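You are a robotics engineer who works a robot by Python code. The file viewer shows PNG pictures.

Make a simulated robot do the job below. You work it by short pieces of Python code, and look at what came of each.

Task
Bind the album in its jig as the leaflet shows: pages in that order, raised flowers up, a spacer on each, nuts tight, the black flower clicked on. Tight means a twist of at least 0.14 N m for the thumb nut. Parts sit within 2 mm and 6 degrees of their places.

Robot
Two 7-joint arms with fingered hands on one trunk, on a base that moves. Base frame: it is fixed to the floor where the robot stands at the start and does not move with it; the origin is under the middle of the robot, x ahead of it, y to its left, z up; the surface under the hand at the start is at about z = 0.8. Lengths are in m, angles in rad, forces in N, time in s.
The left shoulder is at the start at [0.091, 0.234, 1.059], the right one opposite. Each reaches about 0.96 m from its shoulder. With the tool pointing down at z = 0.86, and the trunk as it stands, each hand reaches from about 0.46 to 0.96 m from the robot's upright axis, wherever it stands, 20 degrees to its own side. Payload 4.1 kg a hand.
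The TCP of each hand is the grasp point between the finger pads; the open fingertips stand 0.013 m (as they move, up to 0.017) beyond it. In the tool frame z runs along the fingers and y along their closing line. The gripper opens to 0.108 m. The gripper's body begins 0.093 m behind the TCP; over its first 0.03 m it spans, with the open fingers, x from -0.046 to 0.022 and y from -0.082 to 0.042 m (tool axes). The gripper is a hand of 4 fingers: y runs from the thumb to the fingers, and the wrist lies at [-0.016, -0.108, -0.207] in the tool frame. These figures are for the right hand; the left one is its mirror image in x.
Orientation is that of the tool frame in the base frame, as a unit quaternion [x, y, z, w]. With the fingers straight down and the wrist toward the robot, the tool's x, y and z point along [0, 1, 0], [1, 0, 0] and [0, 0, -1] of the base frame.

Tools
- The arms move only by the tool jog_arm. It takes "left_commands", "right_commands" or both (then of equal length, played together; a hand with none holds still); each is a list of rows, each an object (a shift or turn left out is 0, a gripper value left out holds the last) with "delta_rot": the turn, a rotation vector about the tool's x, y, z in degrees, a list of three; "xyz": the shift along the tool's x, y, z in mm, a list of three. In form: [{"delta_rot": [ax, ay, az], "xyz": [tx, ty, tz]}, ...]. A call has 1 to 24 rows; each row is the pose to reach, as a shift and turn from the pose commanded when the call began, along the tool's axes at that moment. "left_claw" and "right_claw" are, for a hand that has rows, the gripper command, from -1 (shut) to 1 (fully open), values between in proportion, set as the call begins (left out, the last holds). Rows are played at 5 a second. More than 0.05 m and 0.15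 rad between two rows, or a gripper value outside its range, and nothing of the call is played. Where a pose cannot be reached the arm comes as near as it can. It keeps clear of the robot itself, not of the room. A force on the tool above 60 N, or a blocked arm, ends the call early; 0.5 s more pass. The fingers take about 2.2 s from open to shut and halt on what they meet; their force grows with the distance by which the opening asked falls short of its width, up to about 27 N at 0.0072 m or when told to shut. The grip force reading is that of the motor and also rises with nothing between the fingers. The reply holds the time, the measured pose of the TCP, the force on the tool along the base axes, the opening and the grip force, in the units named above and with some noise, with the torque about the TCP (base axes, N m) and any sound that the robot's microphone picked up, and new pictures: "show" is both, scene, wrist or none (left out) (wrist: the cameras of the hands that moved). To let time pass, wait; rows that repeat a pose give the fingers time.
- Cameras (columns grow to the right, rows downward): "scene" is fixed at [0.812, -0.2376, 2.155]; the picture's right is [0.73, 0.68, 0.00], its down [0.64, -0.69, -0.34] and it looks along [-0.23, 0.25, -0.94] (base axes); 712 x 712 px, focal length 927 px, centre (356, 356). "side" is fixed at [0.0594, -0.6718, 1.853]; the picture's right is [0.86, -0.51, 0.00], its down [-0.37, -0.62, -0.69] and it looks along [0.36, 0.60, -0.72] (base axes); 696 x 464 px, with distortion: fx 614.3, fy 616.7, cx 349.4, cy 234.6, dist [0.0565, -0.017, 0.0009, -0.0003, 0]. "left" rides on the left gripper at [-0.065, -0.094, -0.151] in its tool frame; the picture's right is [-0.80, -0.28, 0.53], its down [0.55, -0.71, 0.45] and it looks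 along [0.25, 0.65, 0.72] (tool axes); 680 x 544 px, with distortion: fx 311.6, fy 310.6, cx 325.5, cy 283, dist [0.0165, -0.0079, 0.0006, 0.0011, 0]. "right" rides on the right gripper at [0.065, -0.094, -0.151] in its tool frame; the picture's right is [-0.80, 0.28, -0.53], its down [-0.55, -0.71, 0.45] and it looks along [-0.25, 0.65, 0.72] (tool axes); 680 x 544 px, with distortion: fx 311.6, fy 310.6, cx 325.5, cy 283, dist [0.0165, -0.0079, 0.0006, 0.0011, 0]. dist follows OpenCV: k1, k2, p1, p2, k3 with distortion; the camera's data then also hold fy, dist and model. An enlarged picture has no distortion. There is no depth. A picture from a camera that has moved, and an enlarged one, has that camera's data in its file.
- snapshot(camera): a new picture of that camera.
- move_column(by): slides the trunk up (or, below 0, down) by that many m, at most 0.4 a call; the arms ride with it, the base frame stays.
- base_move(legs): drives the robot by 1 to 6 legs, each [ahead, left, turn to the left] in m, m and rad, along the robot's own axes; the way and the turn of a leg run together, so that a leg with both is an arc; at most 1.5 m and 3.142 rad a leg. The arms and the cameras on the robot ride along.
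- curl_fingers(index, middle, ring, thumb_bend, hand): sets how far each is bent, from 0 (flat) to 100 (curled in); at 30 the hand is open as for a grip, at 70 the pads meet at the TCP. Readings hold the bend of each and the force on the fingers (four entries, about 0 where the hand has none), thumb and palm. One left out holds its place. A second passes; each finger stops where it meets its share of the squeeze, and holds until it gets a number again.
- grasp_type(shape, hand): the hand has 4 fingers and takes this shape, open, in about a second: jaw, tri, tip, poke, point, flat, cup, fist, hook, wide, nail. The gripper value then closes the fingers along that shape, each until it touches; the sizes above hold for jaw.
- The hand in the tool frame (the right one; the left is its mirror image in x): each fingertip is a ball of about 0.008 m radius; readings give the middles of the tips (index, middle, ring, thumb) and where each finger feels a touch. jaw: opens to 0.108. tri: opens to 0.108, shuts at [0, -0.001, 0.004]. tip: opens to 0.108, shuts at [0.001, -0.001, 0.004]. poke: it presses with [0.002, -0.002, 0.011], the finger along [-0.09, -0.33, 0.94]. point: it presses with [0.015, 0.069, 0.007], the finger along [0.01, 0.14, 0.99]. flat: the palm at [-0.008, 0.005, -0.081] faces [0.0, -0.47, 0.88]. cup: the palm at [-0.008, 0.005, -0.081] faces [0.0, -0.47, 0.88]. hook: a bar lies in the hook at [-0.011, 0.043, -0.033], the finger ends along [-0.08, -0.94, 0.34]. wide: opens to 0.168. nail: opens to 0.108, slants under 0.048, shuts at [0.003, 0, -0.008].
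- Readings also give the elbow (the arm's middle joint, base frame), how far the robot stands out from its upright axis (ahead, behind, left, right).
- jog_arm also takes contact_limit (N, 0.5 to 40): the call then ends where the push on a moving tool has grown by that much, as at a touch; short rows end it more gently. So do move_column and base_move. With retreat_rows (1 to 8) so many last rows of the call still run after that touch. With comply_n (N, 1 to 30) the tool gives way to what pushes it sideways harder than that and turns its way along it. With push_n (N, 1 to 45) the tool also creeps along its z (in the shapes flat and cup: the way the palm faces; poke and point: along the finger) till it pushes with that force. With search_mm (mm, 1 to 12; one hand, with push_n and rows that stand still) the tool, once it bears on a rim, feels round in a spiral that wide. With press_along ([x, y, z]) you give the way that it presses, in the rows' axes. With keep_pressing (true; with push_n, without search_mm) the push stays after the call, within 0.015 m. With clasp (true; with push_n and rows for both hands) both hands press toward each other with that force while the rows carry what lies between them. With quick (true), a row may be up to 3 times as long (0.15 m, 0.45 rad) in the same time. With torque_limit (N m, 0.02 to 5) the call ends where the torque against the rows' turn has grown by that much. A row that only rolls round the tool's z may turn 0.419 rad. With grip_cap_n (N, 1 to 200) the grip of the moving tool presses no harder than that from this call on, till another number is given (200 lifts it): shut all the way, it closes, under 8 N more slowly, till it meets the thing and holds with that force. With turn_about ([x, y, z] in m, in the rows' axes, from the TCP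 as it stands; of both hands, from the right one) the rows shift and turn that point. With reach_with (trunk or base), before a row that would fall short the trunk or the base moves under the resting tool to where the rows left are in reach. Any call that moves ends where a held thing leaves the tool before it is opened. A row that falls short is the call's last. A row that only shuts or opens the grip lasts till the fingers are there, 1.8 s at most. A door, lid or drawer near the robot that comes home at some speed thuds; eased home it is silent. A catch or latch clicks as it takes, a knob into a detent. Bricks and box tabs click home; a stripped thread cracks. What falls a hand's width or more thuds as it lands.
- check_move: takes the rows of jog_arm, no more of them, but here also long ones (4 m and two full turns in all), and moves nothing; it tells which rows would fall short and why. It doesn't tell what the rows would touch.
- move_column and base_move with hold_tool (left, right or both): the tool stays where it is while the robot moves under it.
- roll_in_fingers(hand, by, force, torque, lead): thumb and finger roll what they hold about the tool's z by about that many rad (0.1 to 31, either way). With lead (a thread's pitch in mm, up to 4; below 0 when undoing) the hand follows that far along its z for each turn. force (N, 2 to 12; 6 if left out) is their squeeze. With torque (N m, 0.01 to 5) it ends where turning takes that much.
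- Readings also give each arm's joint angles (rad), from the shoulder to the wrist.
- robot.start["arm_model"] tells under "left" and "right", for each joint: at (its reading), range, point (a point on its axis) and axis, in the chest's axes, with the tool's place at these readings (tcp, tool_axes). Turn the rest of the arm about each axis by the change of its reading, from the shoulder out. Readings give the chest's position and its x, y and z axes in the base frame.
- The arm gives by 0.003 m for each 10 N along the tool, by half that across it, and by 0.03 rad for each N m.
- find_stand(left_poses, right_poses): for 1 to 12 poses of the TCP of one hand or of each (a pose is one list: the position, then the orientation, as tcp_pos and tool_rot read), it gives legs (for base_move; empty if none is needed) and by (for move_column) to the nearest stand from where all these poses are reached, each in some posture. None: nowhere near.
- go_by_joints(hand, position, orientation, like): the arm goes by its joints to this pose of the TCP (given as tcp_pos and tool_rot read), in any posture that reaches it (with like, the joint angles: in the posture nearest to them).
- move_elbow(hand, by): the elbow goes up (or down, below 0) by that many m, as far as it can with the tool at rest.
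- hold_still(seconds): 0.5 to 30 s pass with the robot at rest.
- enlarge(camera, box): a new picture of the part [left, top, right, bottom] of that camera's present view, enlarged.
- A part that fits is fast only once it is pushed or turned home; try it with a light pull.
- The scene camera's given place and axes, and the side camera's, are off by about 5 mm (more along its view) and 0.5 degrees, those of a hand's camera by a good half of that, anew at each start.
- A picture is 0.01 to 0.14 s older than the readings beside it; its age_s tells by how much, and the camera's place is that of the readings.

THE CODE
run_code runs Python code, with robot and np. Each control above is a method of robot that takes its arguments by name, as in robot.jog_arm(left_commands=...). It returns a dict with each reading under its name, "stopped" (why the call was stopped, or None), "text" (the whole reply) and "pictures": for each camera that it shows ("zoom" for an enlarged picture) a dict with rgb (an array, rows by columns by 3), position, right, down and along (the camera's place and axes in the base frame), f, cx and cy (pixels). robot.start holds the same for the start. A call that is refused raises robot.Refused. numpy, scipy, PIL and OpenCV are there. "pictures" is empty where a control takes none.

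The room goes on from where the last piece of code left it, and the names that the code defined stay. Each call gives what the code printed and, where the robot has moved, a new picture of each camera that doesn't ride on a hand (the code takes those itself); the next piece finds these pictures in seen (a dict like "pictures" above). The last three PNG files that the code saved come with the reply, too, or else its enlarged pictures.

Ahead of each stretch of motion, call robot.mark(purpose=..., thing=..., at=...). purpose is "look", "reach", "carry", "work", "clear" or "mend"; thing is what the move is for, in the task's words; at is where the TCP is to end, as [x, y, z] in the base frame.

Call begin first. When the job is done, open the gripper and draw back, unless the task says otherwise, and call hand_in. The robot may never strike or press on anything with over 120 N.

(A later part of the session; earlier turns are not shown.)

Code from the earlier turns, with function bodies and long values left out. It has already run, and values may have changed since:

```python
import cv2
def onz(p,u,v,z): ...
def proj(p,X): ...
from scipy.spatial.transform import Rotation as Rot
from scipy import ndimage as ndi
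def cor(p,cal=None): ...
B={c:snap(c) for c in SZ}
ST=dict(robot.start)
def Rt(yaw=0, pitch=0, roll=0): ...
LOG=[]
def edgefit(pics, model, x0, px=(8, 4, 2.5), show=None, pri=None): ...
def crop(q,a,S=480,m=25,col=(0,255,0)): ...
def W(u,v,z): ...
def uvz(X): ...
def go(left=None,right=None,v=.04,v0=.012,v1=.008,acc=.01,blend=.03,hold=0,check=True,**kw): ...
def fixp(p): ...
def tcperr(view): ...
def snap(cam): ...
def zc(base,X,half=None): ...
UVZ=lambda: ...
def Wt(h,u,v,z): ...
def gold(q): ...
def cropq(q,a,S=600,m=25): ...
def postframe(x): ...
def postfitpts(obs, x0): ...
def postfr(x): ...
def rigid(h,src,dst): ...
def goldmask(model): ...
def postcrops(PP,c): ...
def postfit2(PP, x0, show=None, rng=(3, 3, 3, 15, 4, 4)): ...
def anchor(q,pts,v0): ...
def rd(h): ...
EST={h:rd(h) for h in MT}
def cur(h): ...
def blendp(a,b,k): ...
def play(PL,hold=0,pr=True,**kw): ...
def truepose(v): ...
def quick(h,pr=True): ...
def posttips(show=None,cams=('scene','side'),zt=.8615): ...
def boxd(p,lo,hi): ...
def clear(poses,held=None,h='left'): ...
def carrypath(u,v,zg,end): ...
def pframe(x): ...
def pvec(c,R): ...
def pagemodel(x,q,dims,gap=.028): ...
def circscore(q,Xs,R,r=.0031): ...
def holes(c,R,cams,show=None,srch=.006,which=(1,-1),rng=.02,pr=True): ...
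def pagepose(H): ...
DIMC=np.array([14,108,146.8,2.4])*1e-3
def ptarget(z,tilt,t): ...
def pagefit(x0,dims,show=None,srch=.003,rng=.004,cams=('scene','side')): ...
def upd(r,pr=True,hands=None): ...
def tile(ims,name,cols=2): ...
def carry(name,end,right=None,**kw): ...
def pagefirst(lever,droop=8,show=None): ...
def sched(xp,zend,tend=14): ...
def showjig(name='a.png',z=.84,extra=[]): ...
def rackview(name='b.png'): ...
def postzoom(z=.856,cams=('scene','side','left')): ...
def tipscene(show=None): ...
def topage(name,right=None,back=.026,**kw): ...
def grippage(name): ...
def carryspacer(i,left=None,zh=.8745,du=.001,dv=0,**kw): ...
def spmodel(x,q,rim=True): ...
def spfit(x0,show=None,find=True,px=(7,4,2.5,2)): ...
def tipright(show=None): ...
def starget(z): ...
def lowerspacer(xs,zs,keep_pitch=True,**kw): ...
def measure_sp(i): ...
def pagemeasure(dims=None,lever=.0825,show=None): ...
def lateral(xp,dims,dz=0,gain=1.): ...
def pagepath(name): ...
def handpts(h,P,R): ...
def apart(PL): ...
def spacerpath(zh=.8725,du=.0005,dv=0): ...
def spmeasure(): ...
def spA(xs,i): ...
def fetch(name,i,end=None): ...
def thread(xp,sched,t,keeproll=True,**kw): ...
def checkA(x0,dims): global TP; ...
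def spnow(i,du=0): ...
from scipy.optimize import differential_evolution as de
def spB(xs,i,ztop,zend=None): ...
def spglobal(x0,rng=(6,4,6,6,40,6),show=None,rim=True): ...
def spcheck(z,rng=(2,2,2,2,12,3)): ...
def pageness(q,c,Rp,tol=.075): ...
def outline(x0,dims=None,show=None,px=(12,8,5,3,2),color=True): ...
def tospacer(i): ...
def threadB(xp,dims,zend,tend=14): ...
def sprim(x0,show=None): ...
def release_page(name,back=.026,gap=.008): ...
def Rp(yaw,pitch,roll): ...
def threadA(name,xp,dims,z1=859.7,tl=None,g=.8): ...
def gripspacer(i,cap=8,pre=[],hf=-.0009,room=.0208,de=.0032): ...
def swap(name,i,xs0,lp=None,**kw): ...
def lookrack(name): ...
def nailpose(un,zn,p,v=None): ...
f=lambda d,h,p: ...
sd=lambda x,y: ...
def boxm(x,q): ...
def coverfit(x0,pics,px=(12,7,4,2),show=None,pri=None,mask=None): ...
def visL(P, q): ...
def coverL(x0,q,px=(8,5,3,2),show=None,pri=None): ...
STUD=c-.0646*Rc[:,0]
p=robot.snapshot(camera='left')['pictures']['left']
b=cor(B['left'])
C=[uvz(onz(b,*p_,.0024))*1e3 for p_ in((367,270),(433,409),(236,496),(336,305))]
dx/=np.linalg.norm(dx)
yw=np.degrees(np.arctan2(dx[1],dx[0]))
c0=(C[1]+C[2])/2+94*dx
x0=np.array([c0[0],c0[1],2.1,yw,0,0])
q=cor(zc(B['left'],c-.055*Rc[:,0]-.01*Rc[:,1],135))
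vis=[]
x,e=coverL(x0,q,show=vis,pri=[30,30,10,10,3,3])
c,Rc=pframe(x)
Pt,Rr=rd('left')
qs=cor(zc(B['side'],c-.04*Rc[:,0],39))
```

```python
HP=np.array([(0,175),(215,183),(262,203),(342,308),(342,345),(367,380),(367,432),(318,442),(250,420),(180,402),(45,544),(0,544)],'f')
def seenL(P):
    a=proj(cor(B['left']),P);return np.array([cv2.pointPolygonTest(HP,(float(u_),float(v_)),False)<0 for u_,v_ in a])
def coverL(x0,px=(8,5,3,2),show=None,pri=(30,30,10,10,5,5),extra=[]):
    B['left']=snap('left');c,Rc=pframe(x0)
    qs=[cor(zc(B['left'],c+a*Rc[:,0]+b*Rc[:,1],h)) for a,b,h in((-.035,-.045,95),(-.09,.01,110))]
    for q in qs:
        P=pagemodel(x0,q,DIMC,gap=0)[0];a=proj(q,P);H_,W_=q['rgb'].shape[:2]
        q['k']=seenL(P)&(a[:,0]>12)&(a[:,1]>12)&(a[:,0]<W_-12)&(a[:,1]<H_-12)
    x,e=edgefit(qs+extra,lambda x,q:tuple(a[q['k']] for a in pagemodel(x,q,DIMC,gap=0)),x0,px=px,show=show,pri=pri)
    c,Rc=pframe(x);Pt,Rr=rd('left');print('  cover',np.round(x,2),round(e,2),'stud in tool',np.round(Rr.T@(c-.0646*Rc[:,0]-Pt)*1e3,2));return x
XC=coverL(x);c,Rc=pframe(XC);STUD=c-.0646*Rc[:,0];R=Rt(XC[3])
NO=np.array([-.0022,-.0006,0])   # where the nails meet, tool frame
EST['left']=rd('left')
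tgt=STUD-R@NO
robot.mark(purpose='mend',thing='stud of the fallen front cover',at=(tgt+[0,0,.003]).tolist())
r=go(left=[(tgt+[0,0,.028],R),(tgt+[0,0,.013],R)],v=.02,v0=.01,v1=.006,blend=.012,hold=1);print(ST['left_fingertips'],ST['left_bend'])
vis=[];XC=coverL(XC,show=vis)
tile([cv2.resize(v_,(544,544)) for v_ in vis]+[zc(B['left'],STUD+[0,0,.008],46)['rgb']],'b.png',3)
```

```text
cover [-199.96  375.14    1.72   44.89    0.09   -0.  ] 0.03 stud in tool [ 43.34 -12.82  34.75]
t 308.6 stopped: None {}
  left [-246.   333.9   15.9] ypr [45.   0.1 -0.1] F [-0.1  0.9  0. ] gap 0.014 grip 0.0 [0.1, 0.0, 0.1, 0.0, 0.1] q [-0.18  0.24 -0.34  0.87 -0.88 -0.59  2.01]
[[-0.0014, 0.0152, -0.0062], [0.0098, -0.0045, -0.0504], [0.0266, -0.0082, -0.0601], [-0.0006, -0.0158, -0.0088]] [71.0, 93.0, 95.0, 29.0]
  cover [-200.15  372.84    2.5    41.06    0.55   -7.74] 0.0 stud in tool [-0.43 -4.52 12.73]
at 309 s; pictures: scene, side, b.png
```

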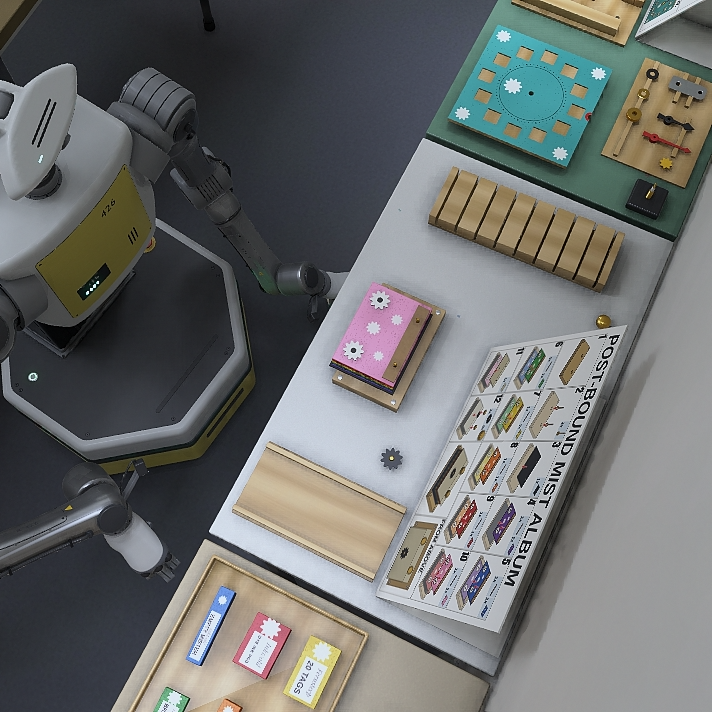

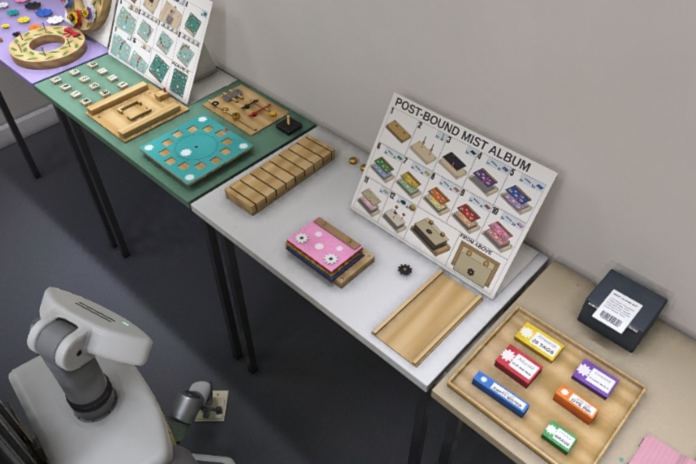

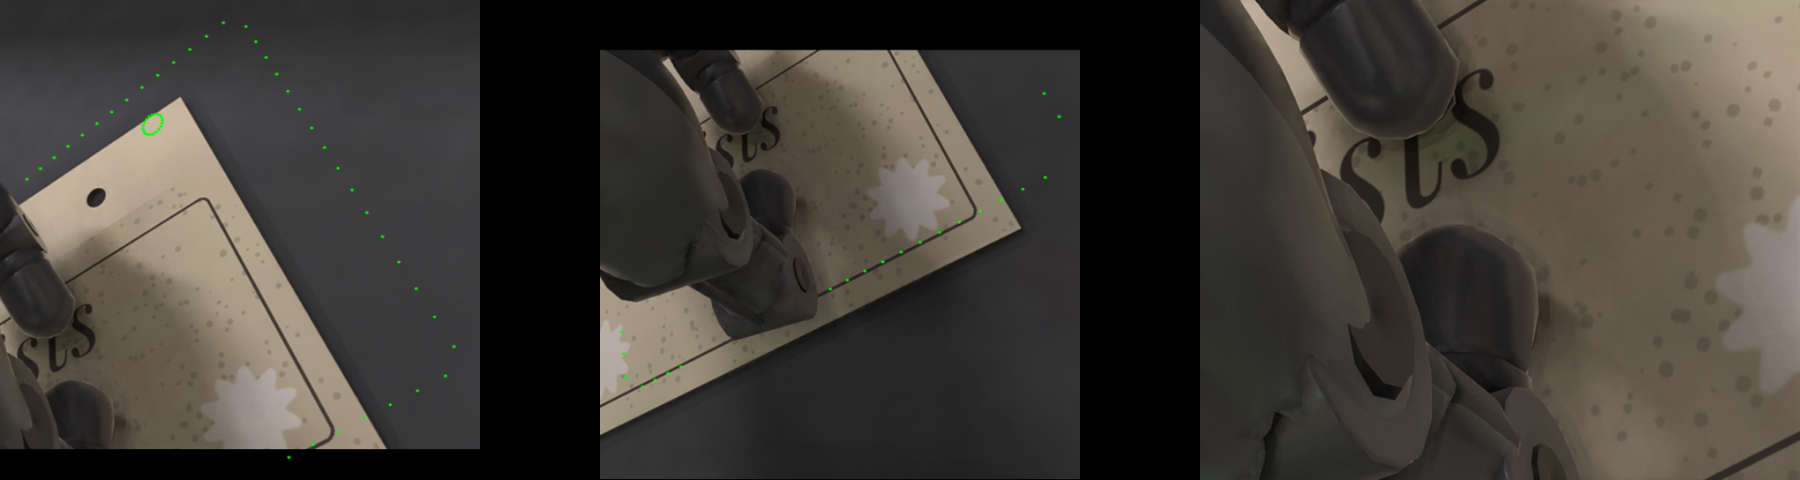

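```python
def coverG(x0,show=None,rng=(45,45,10)):
    B['left']=snap('left');b=cor(B['left'])
    g=ndi.gaussian_filter(np.sqrt(b['rgb'].astype('f').mean(2)+4)*16,1.);m=ndi.gaussian_filter(np.minimum(np.hypot(*np.gradient(g)),14),1.5)
    mk=np.ones(m.shape,'uint8');cv2.fillPoly(mk,[HP.astype('int32')],0);m=m*mk
    def cost(y):
        a=proj(b,pagemodel([y[0],y[1],x0[2],y[2],0,0],b,DIMC,gap=0)[0][40:]);return -ndi.map_coordinates(m,[a[:,1],a[:,0]],order=1).mean()
    s=de(cost,[(a-r_,a+r_) for a,r_ in zip(x0[[0,1,3]],rng)],popsize=25,maxiter=80,tol=1e-4,seed=1,polish=False)
    return coverL(np.array([s.x[0],s.x[1],x0[2],s.x[2],0,0]),show=show)
vis=[];X1=coverG(np.array([-205,378,1.8,45,0,0.]),vis)
r=upd(robot.hold_still(seconds=1.0),hands=['left']);X2=coverG(X1,vis)
tile([cv2.resize(v_,(450,450)) for v_ in vis]+[B['left']['rgb'],zc(B['side'],STUD,39)['rgb']],'b.png',4)
```

```text
cover [-222.07  385.87    2.06   43.38    0.32    0.18] 0.09 stud in tool [ 21.68 -10.92  13.38]
t 309.6 stopped: None {'left_mean force': [0.05, -0.01, 0.1]}
  left [-246.3  333.9   16. ] ypr [45.   0.  -0.1] F [-1.1 -0.3  0.3] gap 0.014 grip 0.1 [0.1, 0.0, 0.0, 0.0, 0.1] q [-0.18  0.24 -0.34  0.87 -0.88 -0.59  2.01]
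  cover [-222.1   385.91    2.63   43.33    0.35    0.14] 0.07 stud in tool [ 21.57 -10.65  12.88]
at 310 s; pictures: scene, side, b.png
```

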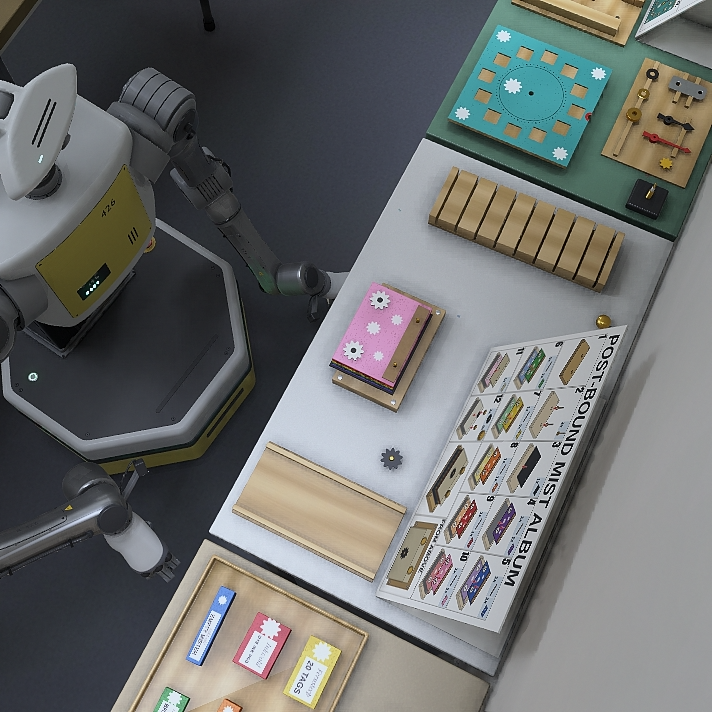

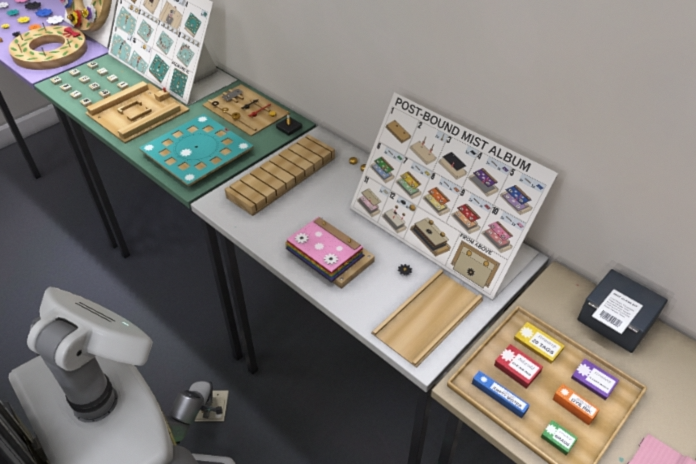

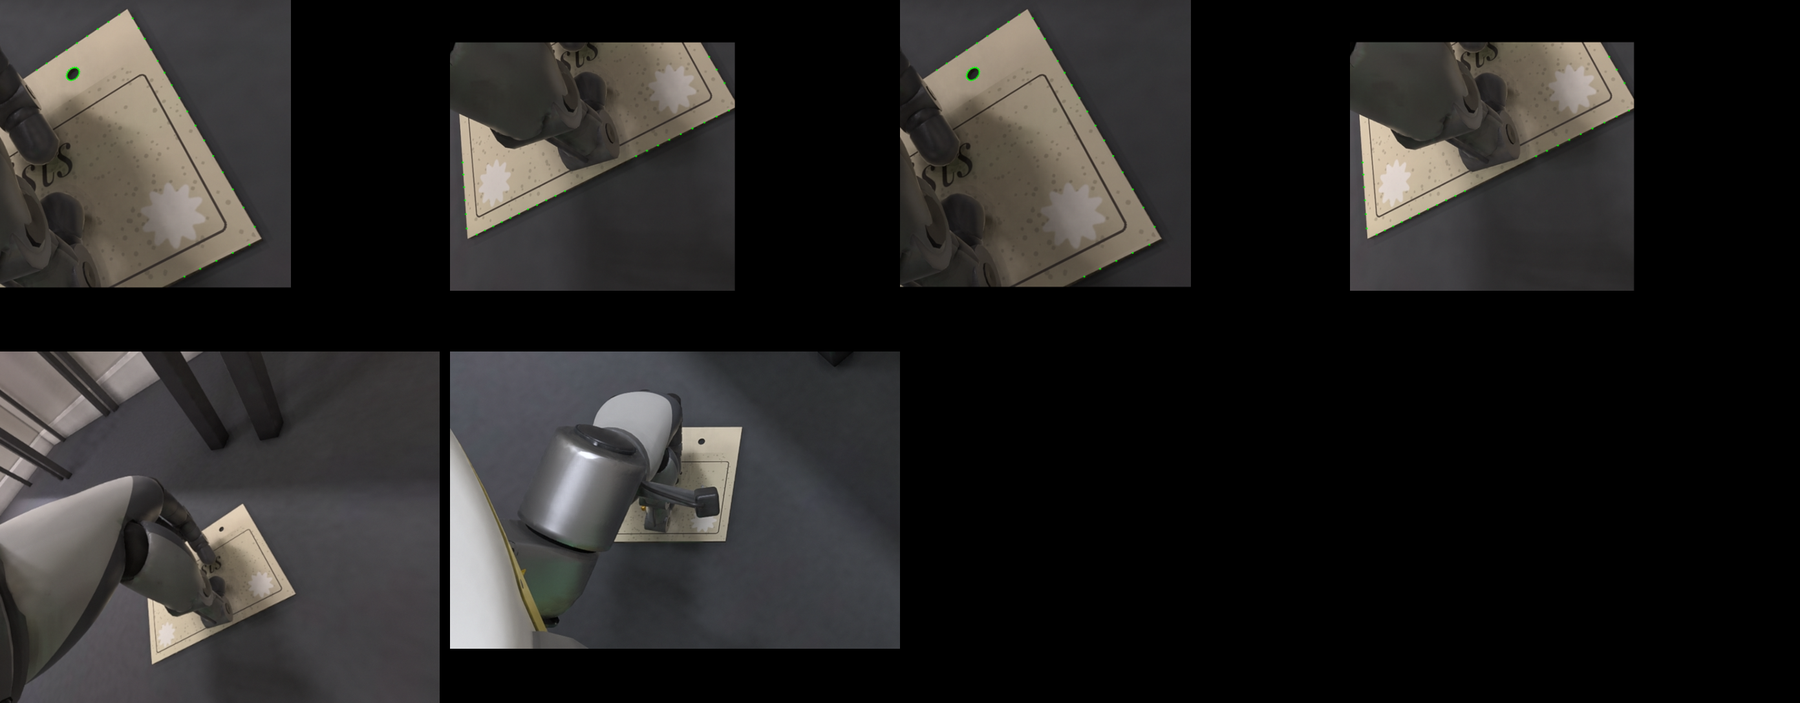

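```python
XC=(X1+X2)/2;XC[4:]=0;c,Rc=pframe(XC);STUD=c-.0646*Rc[:,0];R=Rt(XC[3]);tgt=STUD-R@NO
EST['left']=blendp(EST['left'],rd('left'),.8)
robot.mark(purpose='mend',thing='stud of the fallen front cover',at=(tgt+[0,0,.003]).tolist())
r=go(left=[(tgt+[0,0,.013],R),(tgt+[0,0,.008],R)],v=.012,v0=.008,v1=.004,blend=.005);print(ST['left_fingertips'],ST['left_bend'])
vis=[];XC=coverL(XC,show=vis)
tile([cv2.resize(v_,(544,544)) for v_ in vis]+[zc(B['left'],STUD+[0,0,.008],46)['rgb']],'b.png',3)
```

```text
t 311.4 stopped: None {}
  left [-270.6  343.1    9.9] ypr [43.3 -0.   0.1] F [ 0.4 -0.5 -0.6] gap 0.014 grip 0.0 [0.0, 0.0, 0.0, 0.0, 0.0] q [-0.22  0.26 -0.35  0.86 -0.94 -0.55  2.06]
[[-0.0014, 0.0152, -0.0062], [0.0098, -0.0045, -0.0504], [0.0266, -0.0082, -0.0601], [-0.0006, -0.0158, -0.0088]] [71.0, 93.0, 95.0, 29.0]
  cover [-221.44  384.86    1.6    43.22    0.69   -0.1 ] 0.12 stud in tool [-3.23 -0.12  7.47]
at 311 s; pictures: scene, side, b.png
```

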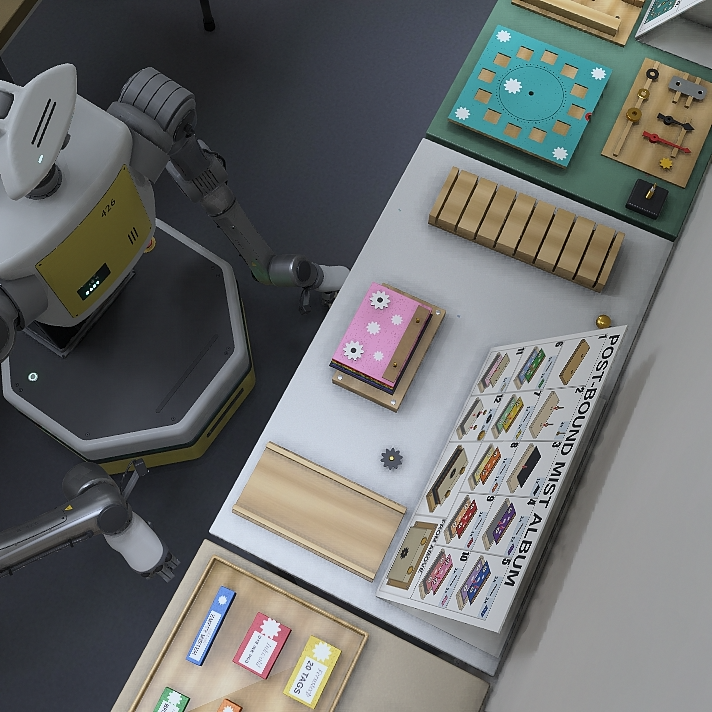

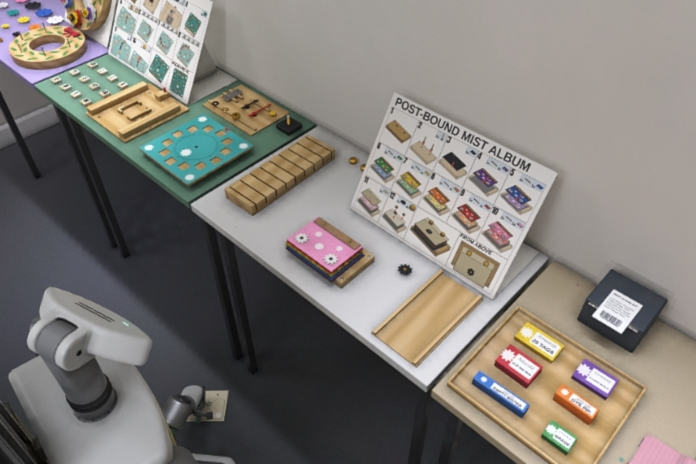

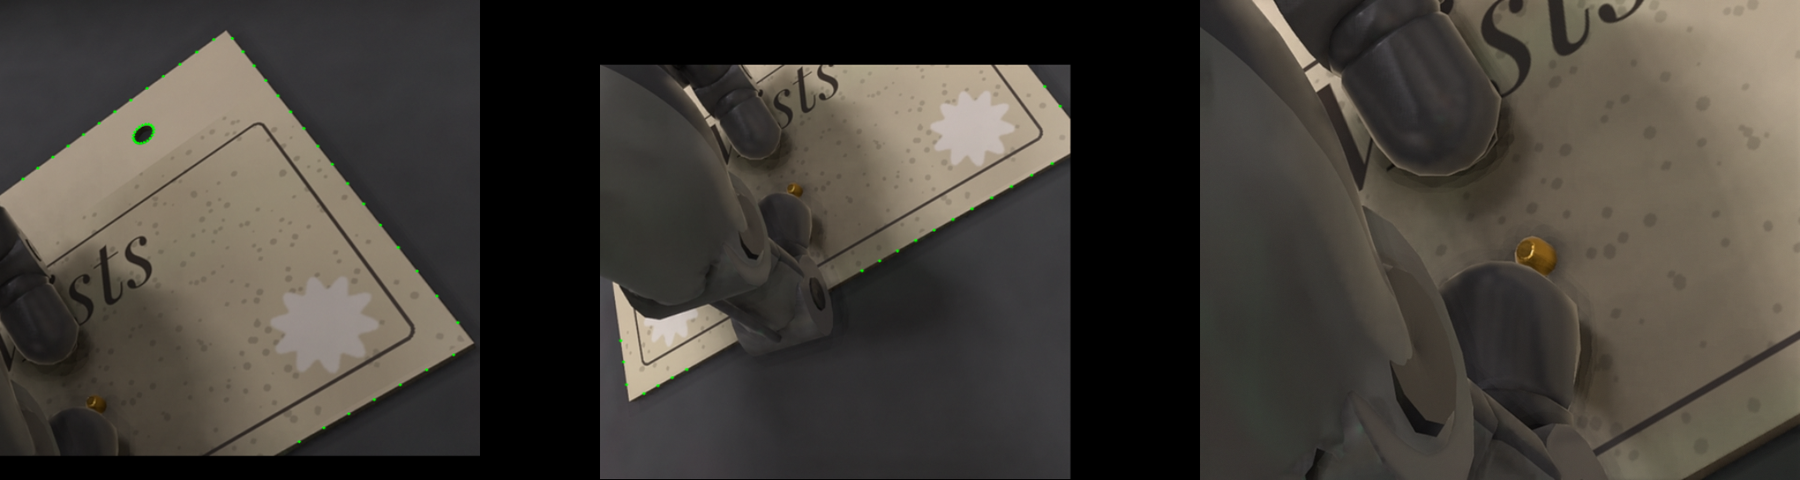

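```python
def jog(h,rows,**kw):
    r=upd(robot.jog_arm(**{h+'_commands':rows},**kw),True,[h]);EST[h]=rd(h);print('  tips',ST[h+'_fingertips'][0],ST[h+'_fingertips'][3],ST.get(h+'_touch'));return r
r=jog('left',[dict(xyz=[-.8,0,1.5])]+[dict(xyz=[-.8,0,3])]*4,push_n=3)
vis=[zc(B['left'],STUD+[0,0,.005],46)['rgb']]
tile(vis,'b.png',1)
```

```text
t 312.7 stopped: None {'left_mean force': [0.04, 0.29, -0.19]}
  left [-269.1  341.7    2.5] ypr [43.3  0.1  0.1] F [-0.4  0.2  2.3] gap 0.0142 grip 0.2 [2.4, 0.0, 0.0, 0.0, 0.0] q [-0.2   0.26 -0.35  0.81 -0.98 -0.54  2.12]
  tips [-0.0023, 0.0155, -0.0081] [-0.0006, -0.0158, -0.0088] [[-0.0058, 0.0117, 0.0004], None, None, None]
at 313 s; pictures: scene, side, b.png
```

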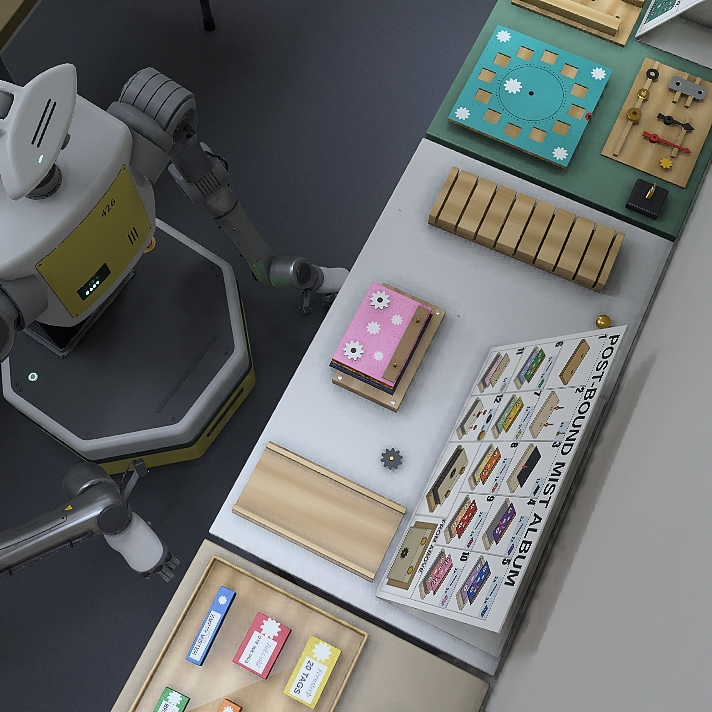

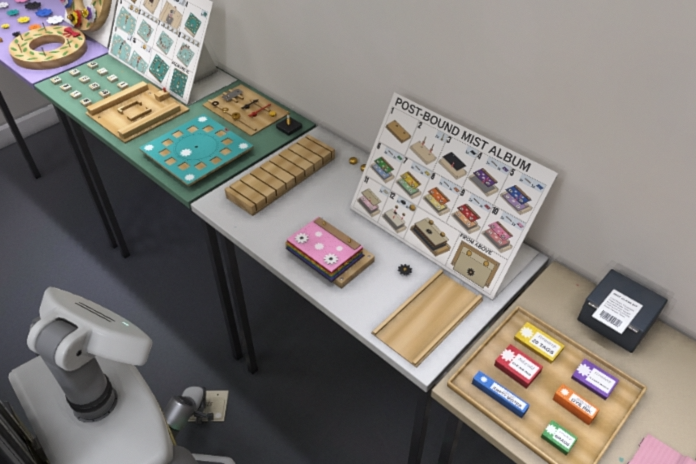

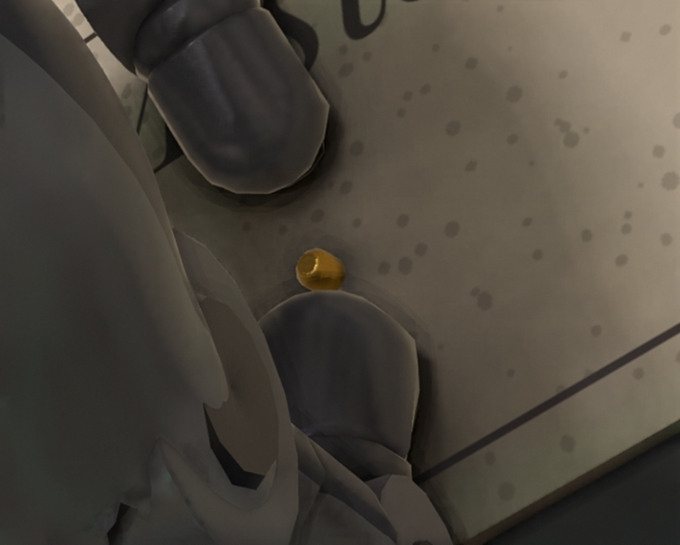

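```python
r=jog('left',[dict(xyz=[0,0,0])]*2,push_n=3,left_claw=-1,grip_cap_n=7)
vis=[];XC=coverL(XC,show=vis)
tile([cv2.resize(v_,(544,544)) for v_ in vis]+[zc(B['left'],STUD+[0,0,.005],46)['rgb']],'b.png',3)
```

```text
t 314.0 stopped: None {'left_mean force': [-0.28, 0.22, 2.16]}
  left [-269.1  341.4    2.6] ypr [43.3 -0.   0.1] F [-0.3  0.2  0.3] gap 0.0 grip 7.6 [5.1, 0.0, 0.0, 0.0, 4.6] q [-0.2   0.26 -0.35  0.81 -0.98 -0.54  2.11]
  tips [-0.0025, 0.0071, -0.008] [-0.0013, -0.0066, -0.009] [[-0.0009, 0.0018, -0.0011], None, None, [-0.001, -0.0011, -0.0014]]
  cover [-220.58  385.11    1.28   43.47    0.87   -0.05] 0.12 stud in tool [-1.66  0.74  0.29]
at 314 s; pictures: scene, side, b.png
```

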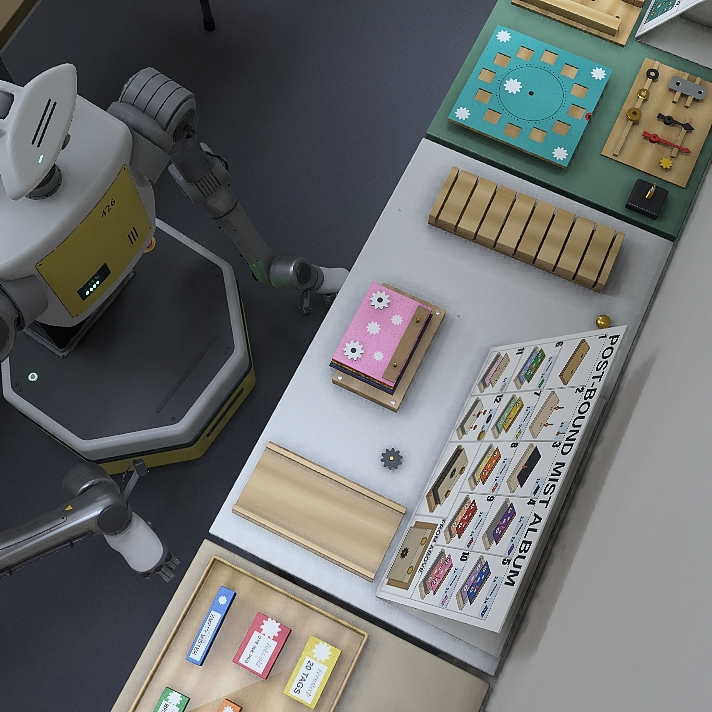

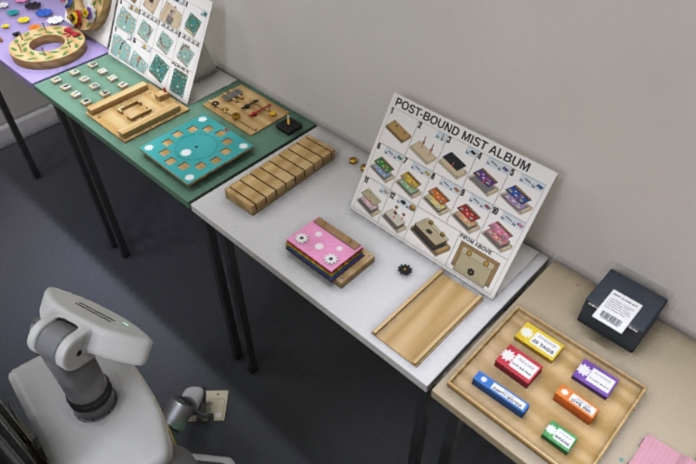

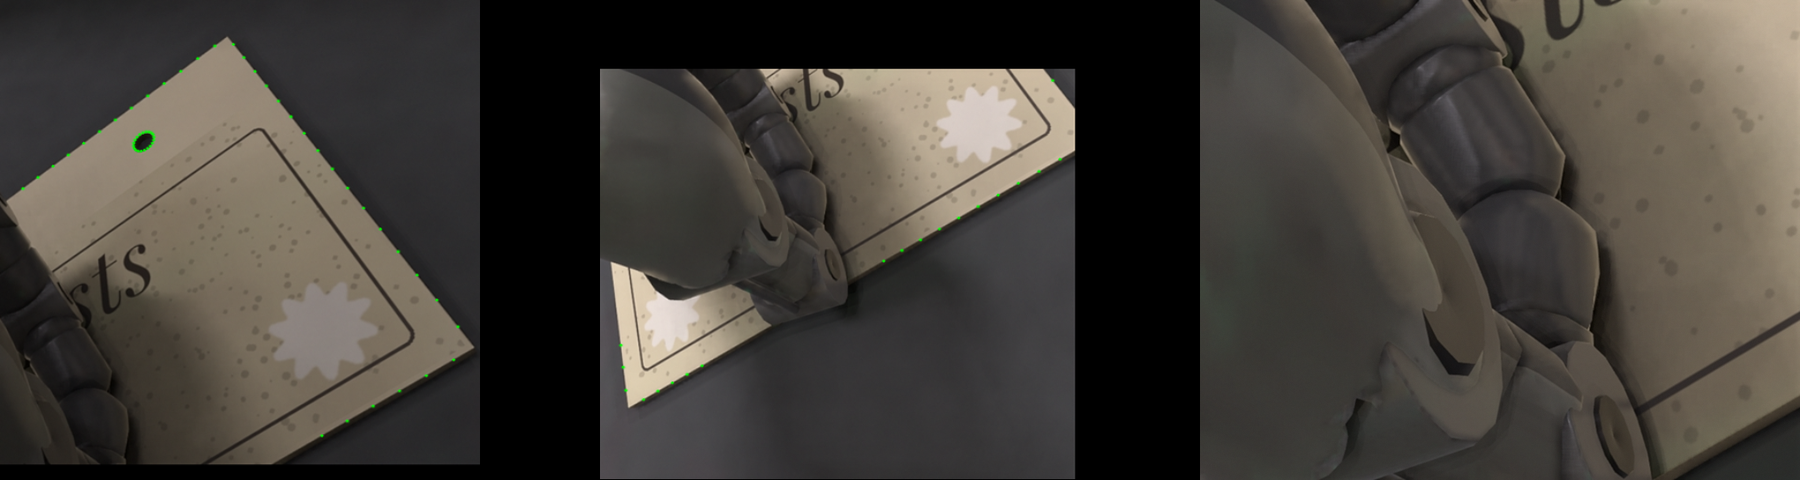

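```python
robot.mark(purpose='carry',thing='beige front cover',at=W(-.04,0,.87).tolist())
r=jog('left',[dict(xyz=[0,0,-h]) for h in(2,6,11,18,25)])
x0=XC+[0,0,20,0,4,0];vis=[];XH=coverL(x0,px=(25,16,8,4,2),show=vis,pri=(30,30,30,20,20,20))
tile([cv2.resize(v_,(544,544)) for v_ in vis]+[B['left']['rgb']],'b.png',3)
```

```text
t 315.5 stopped: None {}
  left [-270.6  341.8   27.2] ypr [43.3 -0.1  0.2] F [-1.3 -0.5 -0.1] gap 0.0 grip 3.1 [2.9, 0.1, 0.0, 0.0, 2.4] q [-0.26  0.26 -0.34  0.98 -0.86 -0.6   1.94]
  tips [-0.0042, 0.0075, -0.0063] [-0.0017, -0.0063, -0.0095] [[-0.0022, 0.0028, 0.0007], None, None, [-0.0013, -0.0026, 0.0002]]
  cover [-223.14  388.91   18.1    47.54    6.26    6.11] 0.05 stud in tool [-2.99  2.81  1.99]
at 315 s; pictures: scene, side, b.png
```

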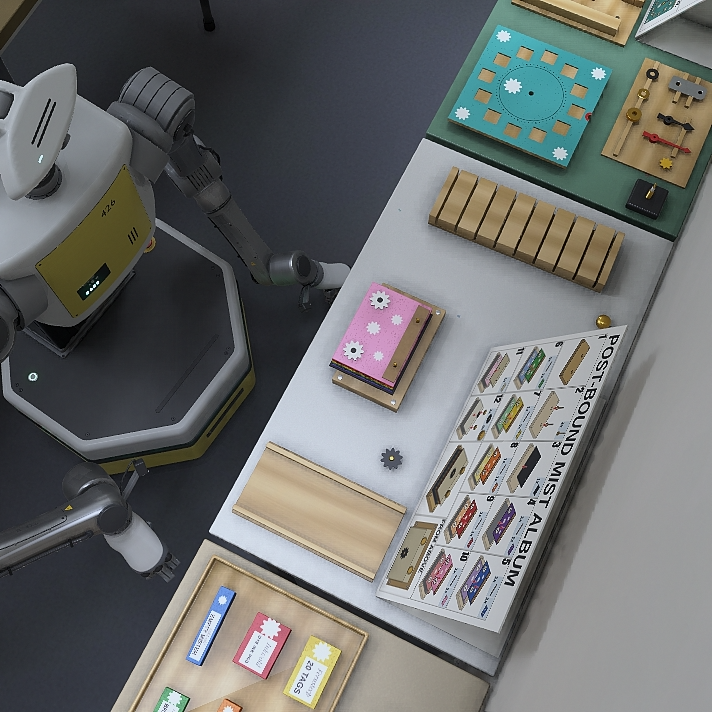

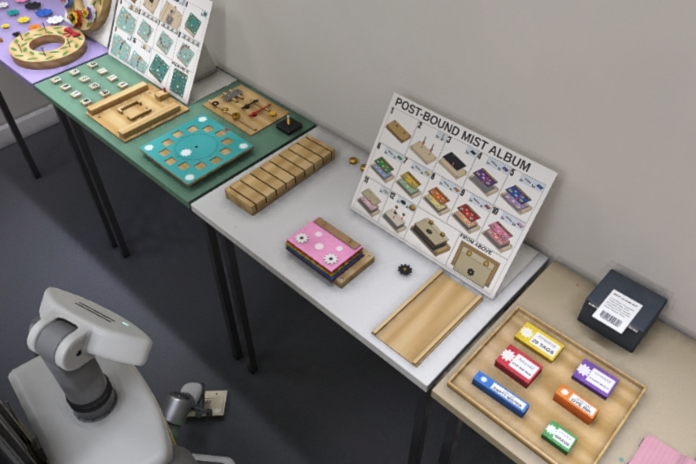

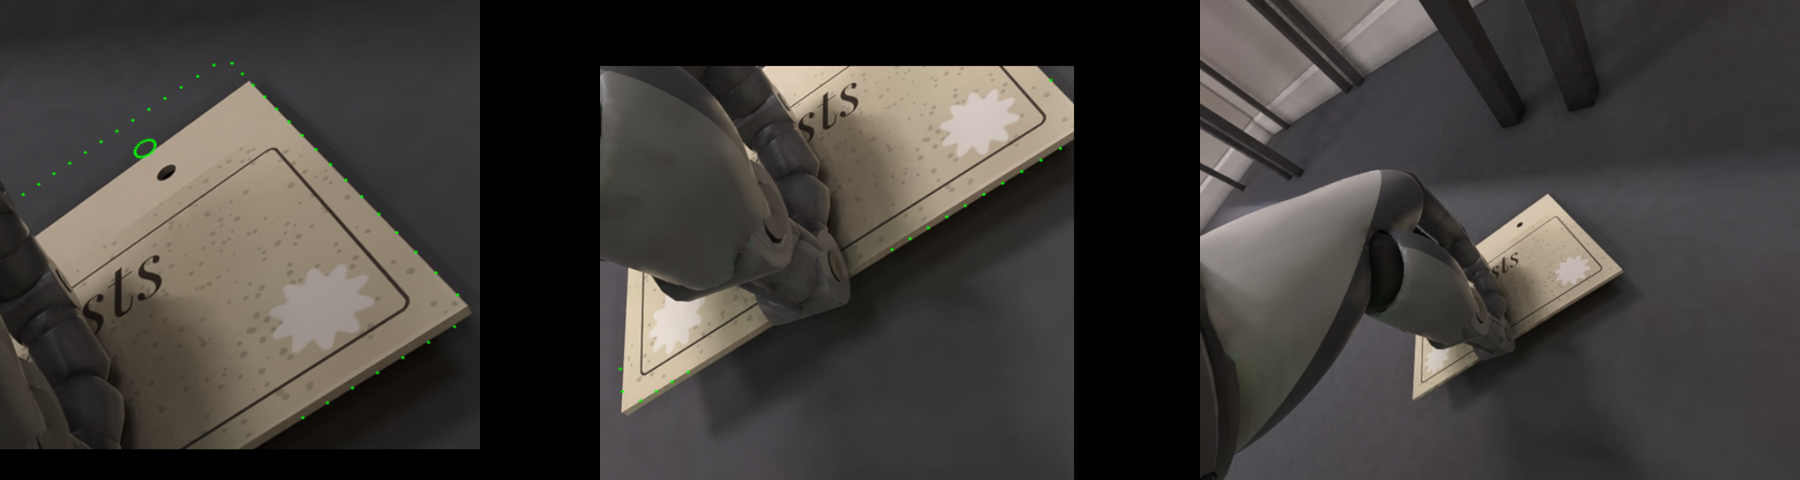

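```python
def coverH(show=None,tilt=(0,35)):
    # cover hanging from the stud at the TCP
    B['left']=snap('left');b=cor(B['left']);Pt,Rr=rd('left')
    g=ndi.gaussian_filter(np.sqrt(b['rgb'].astype('f').mean(2)+4)*16,1.);m=ndi.gaussian_filter(np.minimum(np.hypot(*np.gradient(g)),14),1.2)
    mk=np.ones(m.shape,'uint8');cv2.fillPoly(mk,[HP.astype('int32')],0);m=m*mk
    R0=np.stack([Rr[:,1],Rr[:,0],-Rr[:,2]],1)
    def pose(y):
        Rc=R0@Rot.from_euler('ZYX',y[3:],degrees=True).as_matrix();return pvec(Pt+Rr@(np.array(y[:3])*1e-3)+.0646*Rc[:,0],Rc)
    def cost(y):
        a=proj(b,pagemodel(pose(y),b,DIMC,gap=0)[0]);return -ndi.map_coordinates(m,[a[:,1],a[:,0]],order=1).mean()
    s=de(cost,[(-5,2),(-3,4),(-1,5),(-12,12),tilt,(-12,12)],popsize=18,maxiter=90,tol=1e-4,seed=1,polish=False)
    x=coverL(pose(s.x),px=(5,3,2),show=show,pri=(30,30,30,20,20,20));c,Rc=pframe(x)
    print('  rel',np.round(Rot.from_matrix(R0.T@Rc).as_euler('ZYX',degrees=True),2));return x
vis=[];XH=coverH(vis)
r=jog('left',[dict(xyz=[0,0,-h]) for h in(3,9,16,23,30)])
XH=coverH(vis)
tile([cv2.resize(v_,(450,450)) for v_ in vis],'b.png',4)
```

```text
cover [-226.29  385.      8.31   46.3    15.19    1.93] 0.07 stud in tool [-2.2  -0.39  1.91]
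  rel [ 2.97 15.15  1.7 ]
t 316.8 stopped: None {}
  left [-269.5  340.9   58.1] ypr [43.3 -0.   0.1] F [-0.7 -0.3 -0.6] gap 0.0 grip 2.8 [2.8, 0.0, 0.0, 0.0, 2.6] q [-0.32  0.28 -0.33  1.16 -0.75 -0.67  1.8 ]
  tips [-0.0042, 0.0075, -0.0063] [-0.0017, -0.0063, -0.0095] [[-0.0015, 0.0036, -0.0002], None, None, [-0.002, -0.0015, 0.0002]]
  cover [-225.72  383.92   37.41   46.46   16.73    4.8 ] 0.1 stud in tool [-2.15 -0.46  2.05]
  rel [ 3.17 16.7   4.68]
at 317 s; pictures: scene, side, b.png
```

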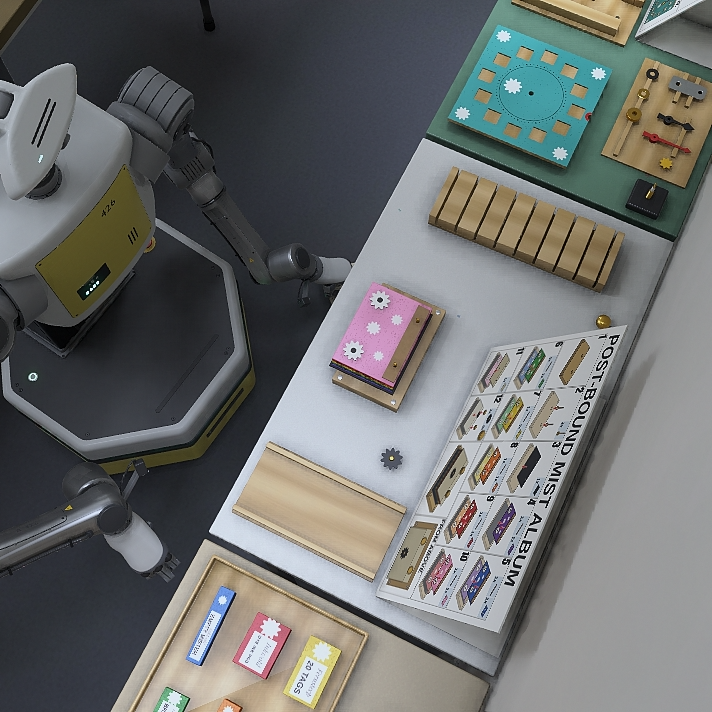

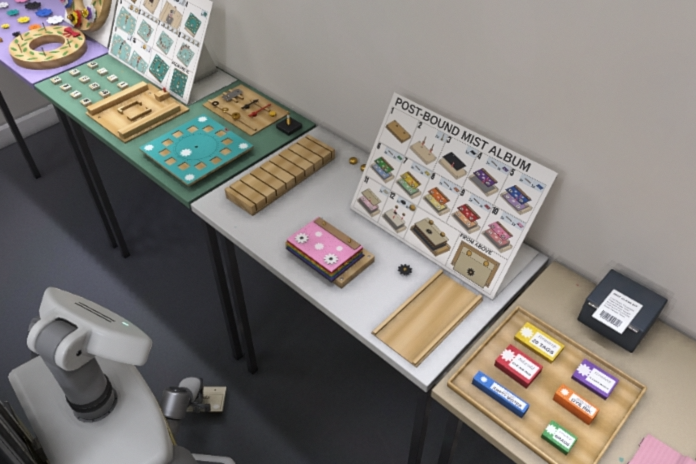

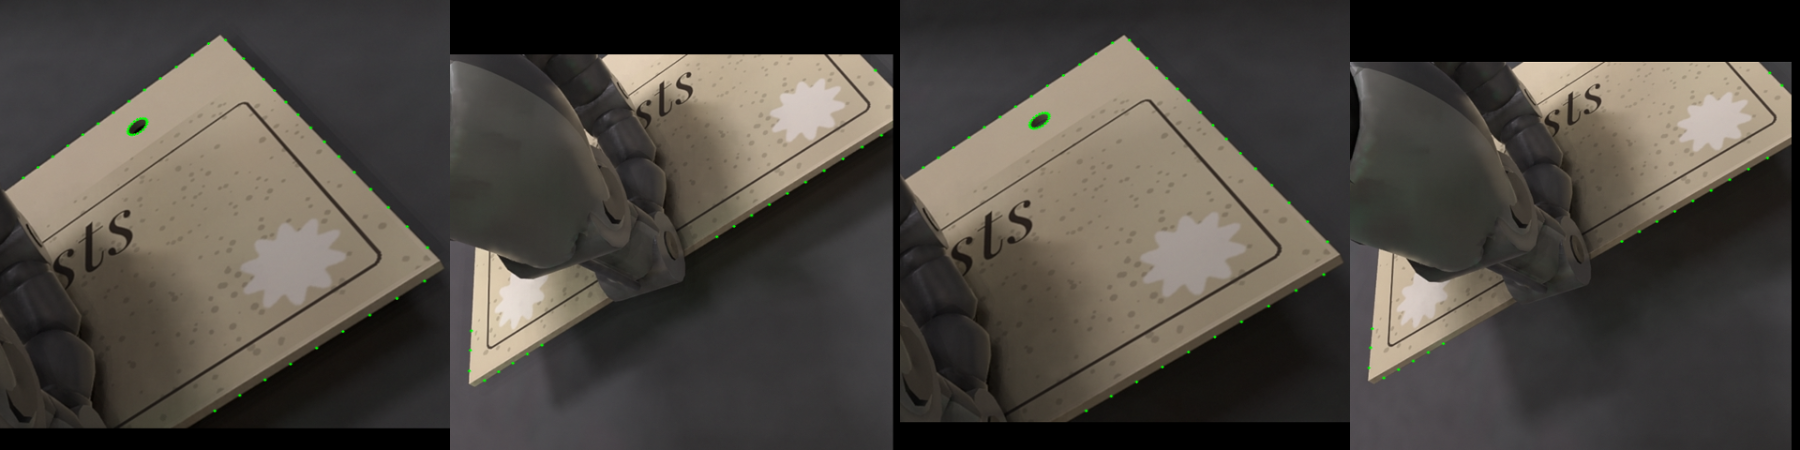

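```python
r=upd(robot.move_column(by=.4));EST['left']=rd('left');EST['right']=rd('right');print(ST.get('left_touch'))
vis=[];XH=coverH(vis)
tile([cv2.resize(v_,(450,450)) for v_ in vis]+[B['left']['rgb']],'b.png',3)
```

```text
t 322.2 stopped: None {}
  left [-269.7  341.6  458.1] ypr [43.3 -0.   0.1] F [ 0.3 -0.3  0.4] gap 0.0 grip 3.0 [2.7, 0.0, 0.0, 0.1, 2.6] q [-0.32  0.28 -0.34  1.16 -0.75 -0.68  1.81]
  right [-248.7 -419.2  840.8] ypr [-25.    0.2   0. ] F [-0.1  0.5  0.9] gap 0.0245 grip 0.1 [0.0, 0.0, 0.0, 0.1, 0.0] q [ 0.65  1.42 -1.15  2.34 -2.69  1.23 -1.48]
[[-0.002, 0.0037, 0.0], None, None, [-0.0018, -0.0018, 0.0]]
  cover [-225.94  384.43  437.2    46.37   16.99    4.79] 0.1 stud in tool [-2.17 -0.5   1.98]
  rel [ 3.07 16.96  4.68]
at 322 s; pictures: scene, side, b.png
```

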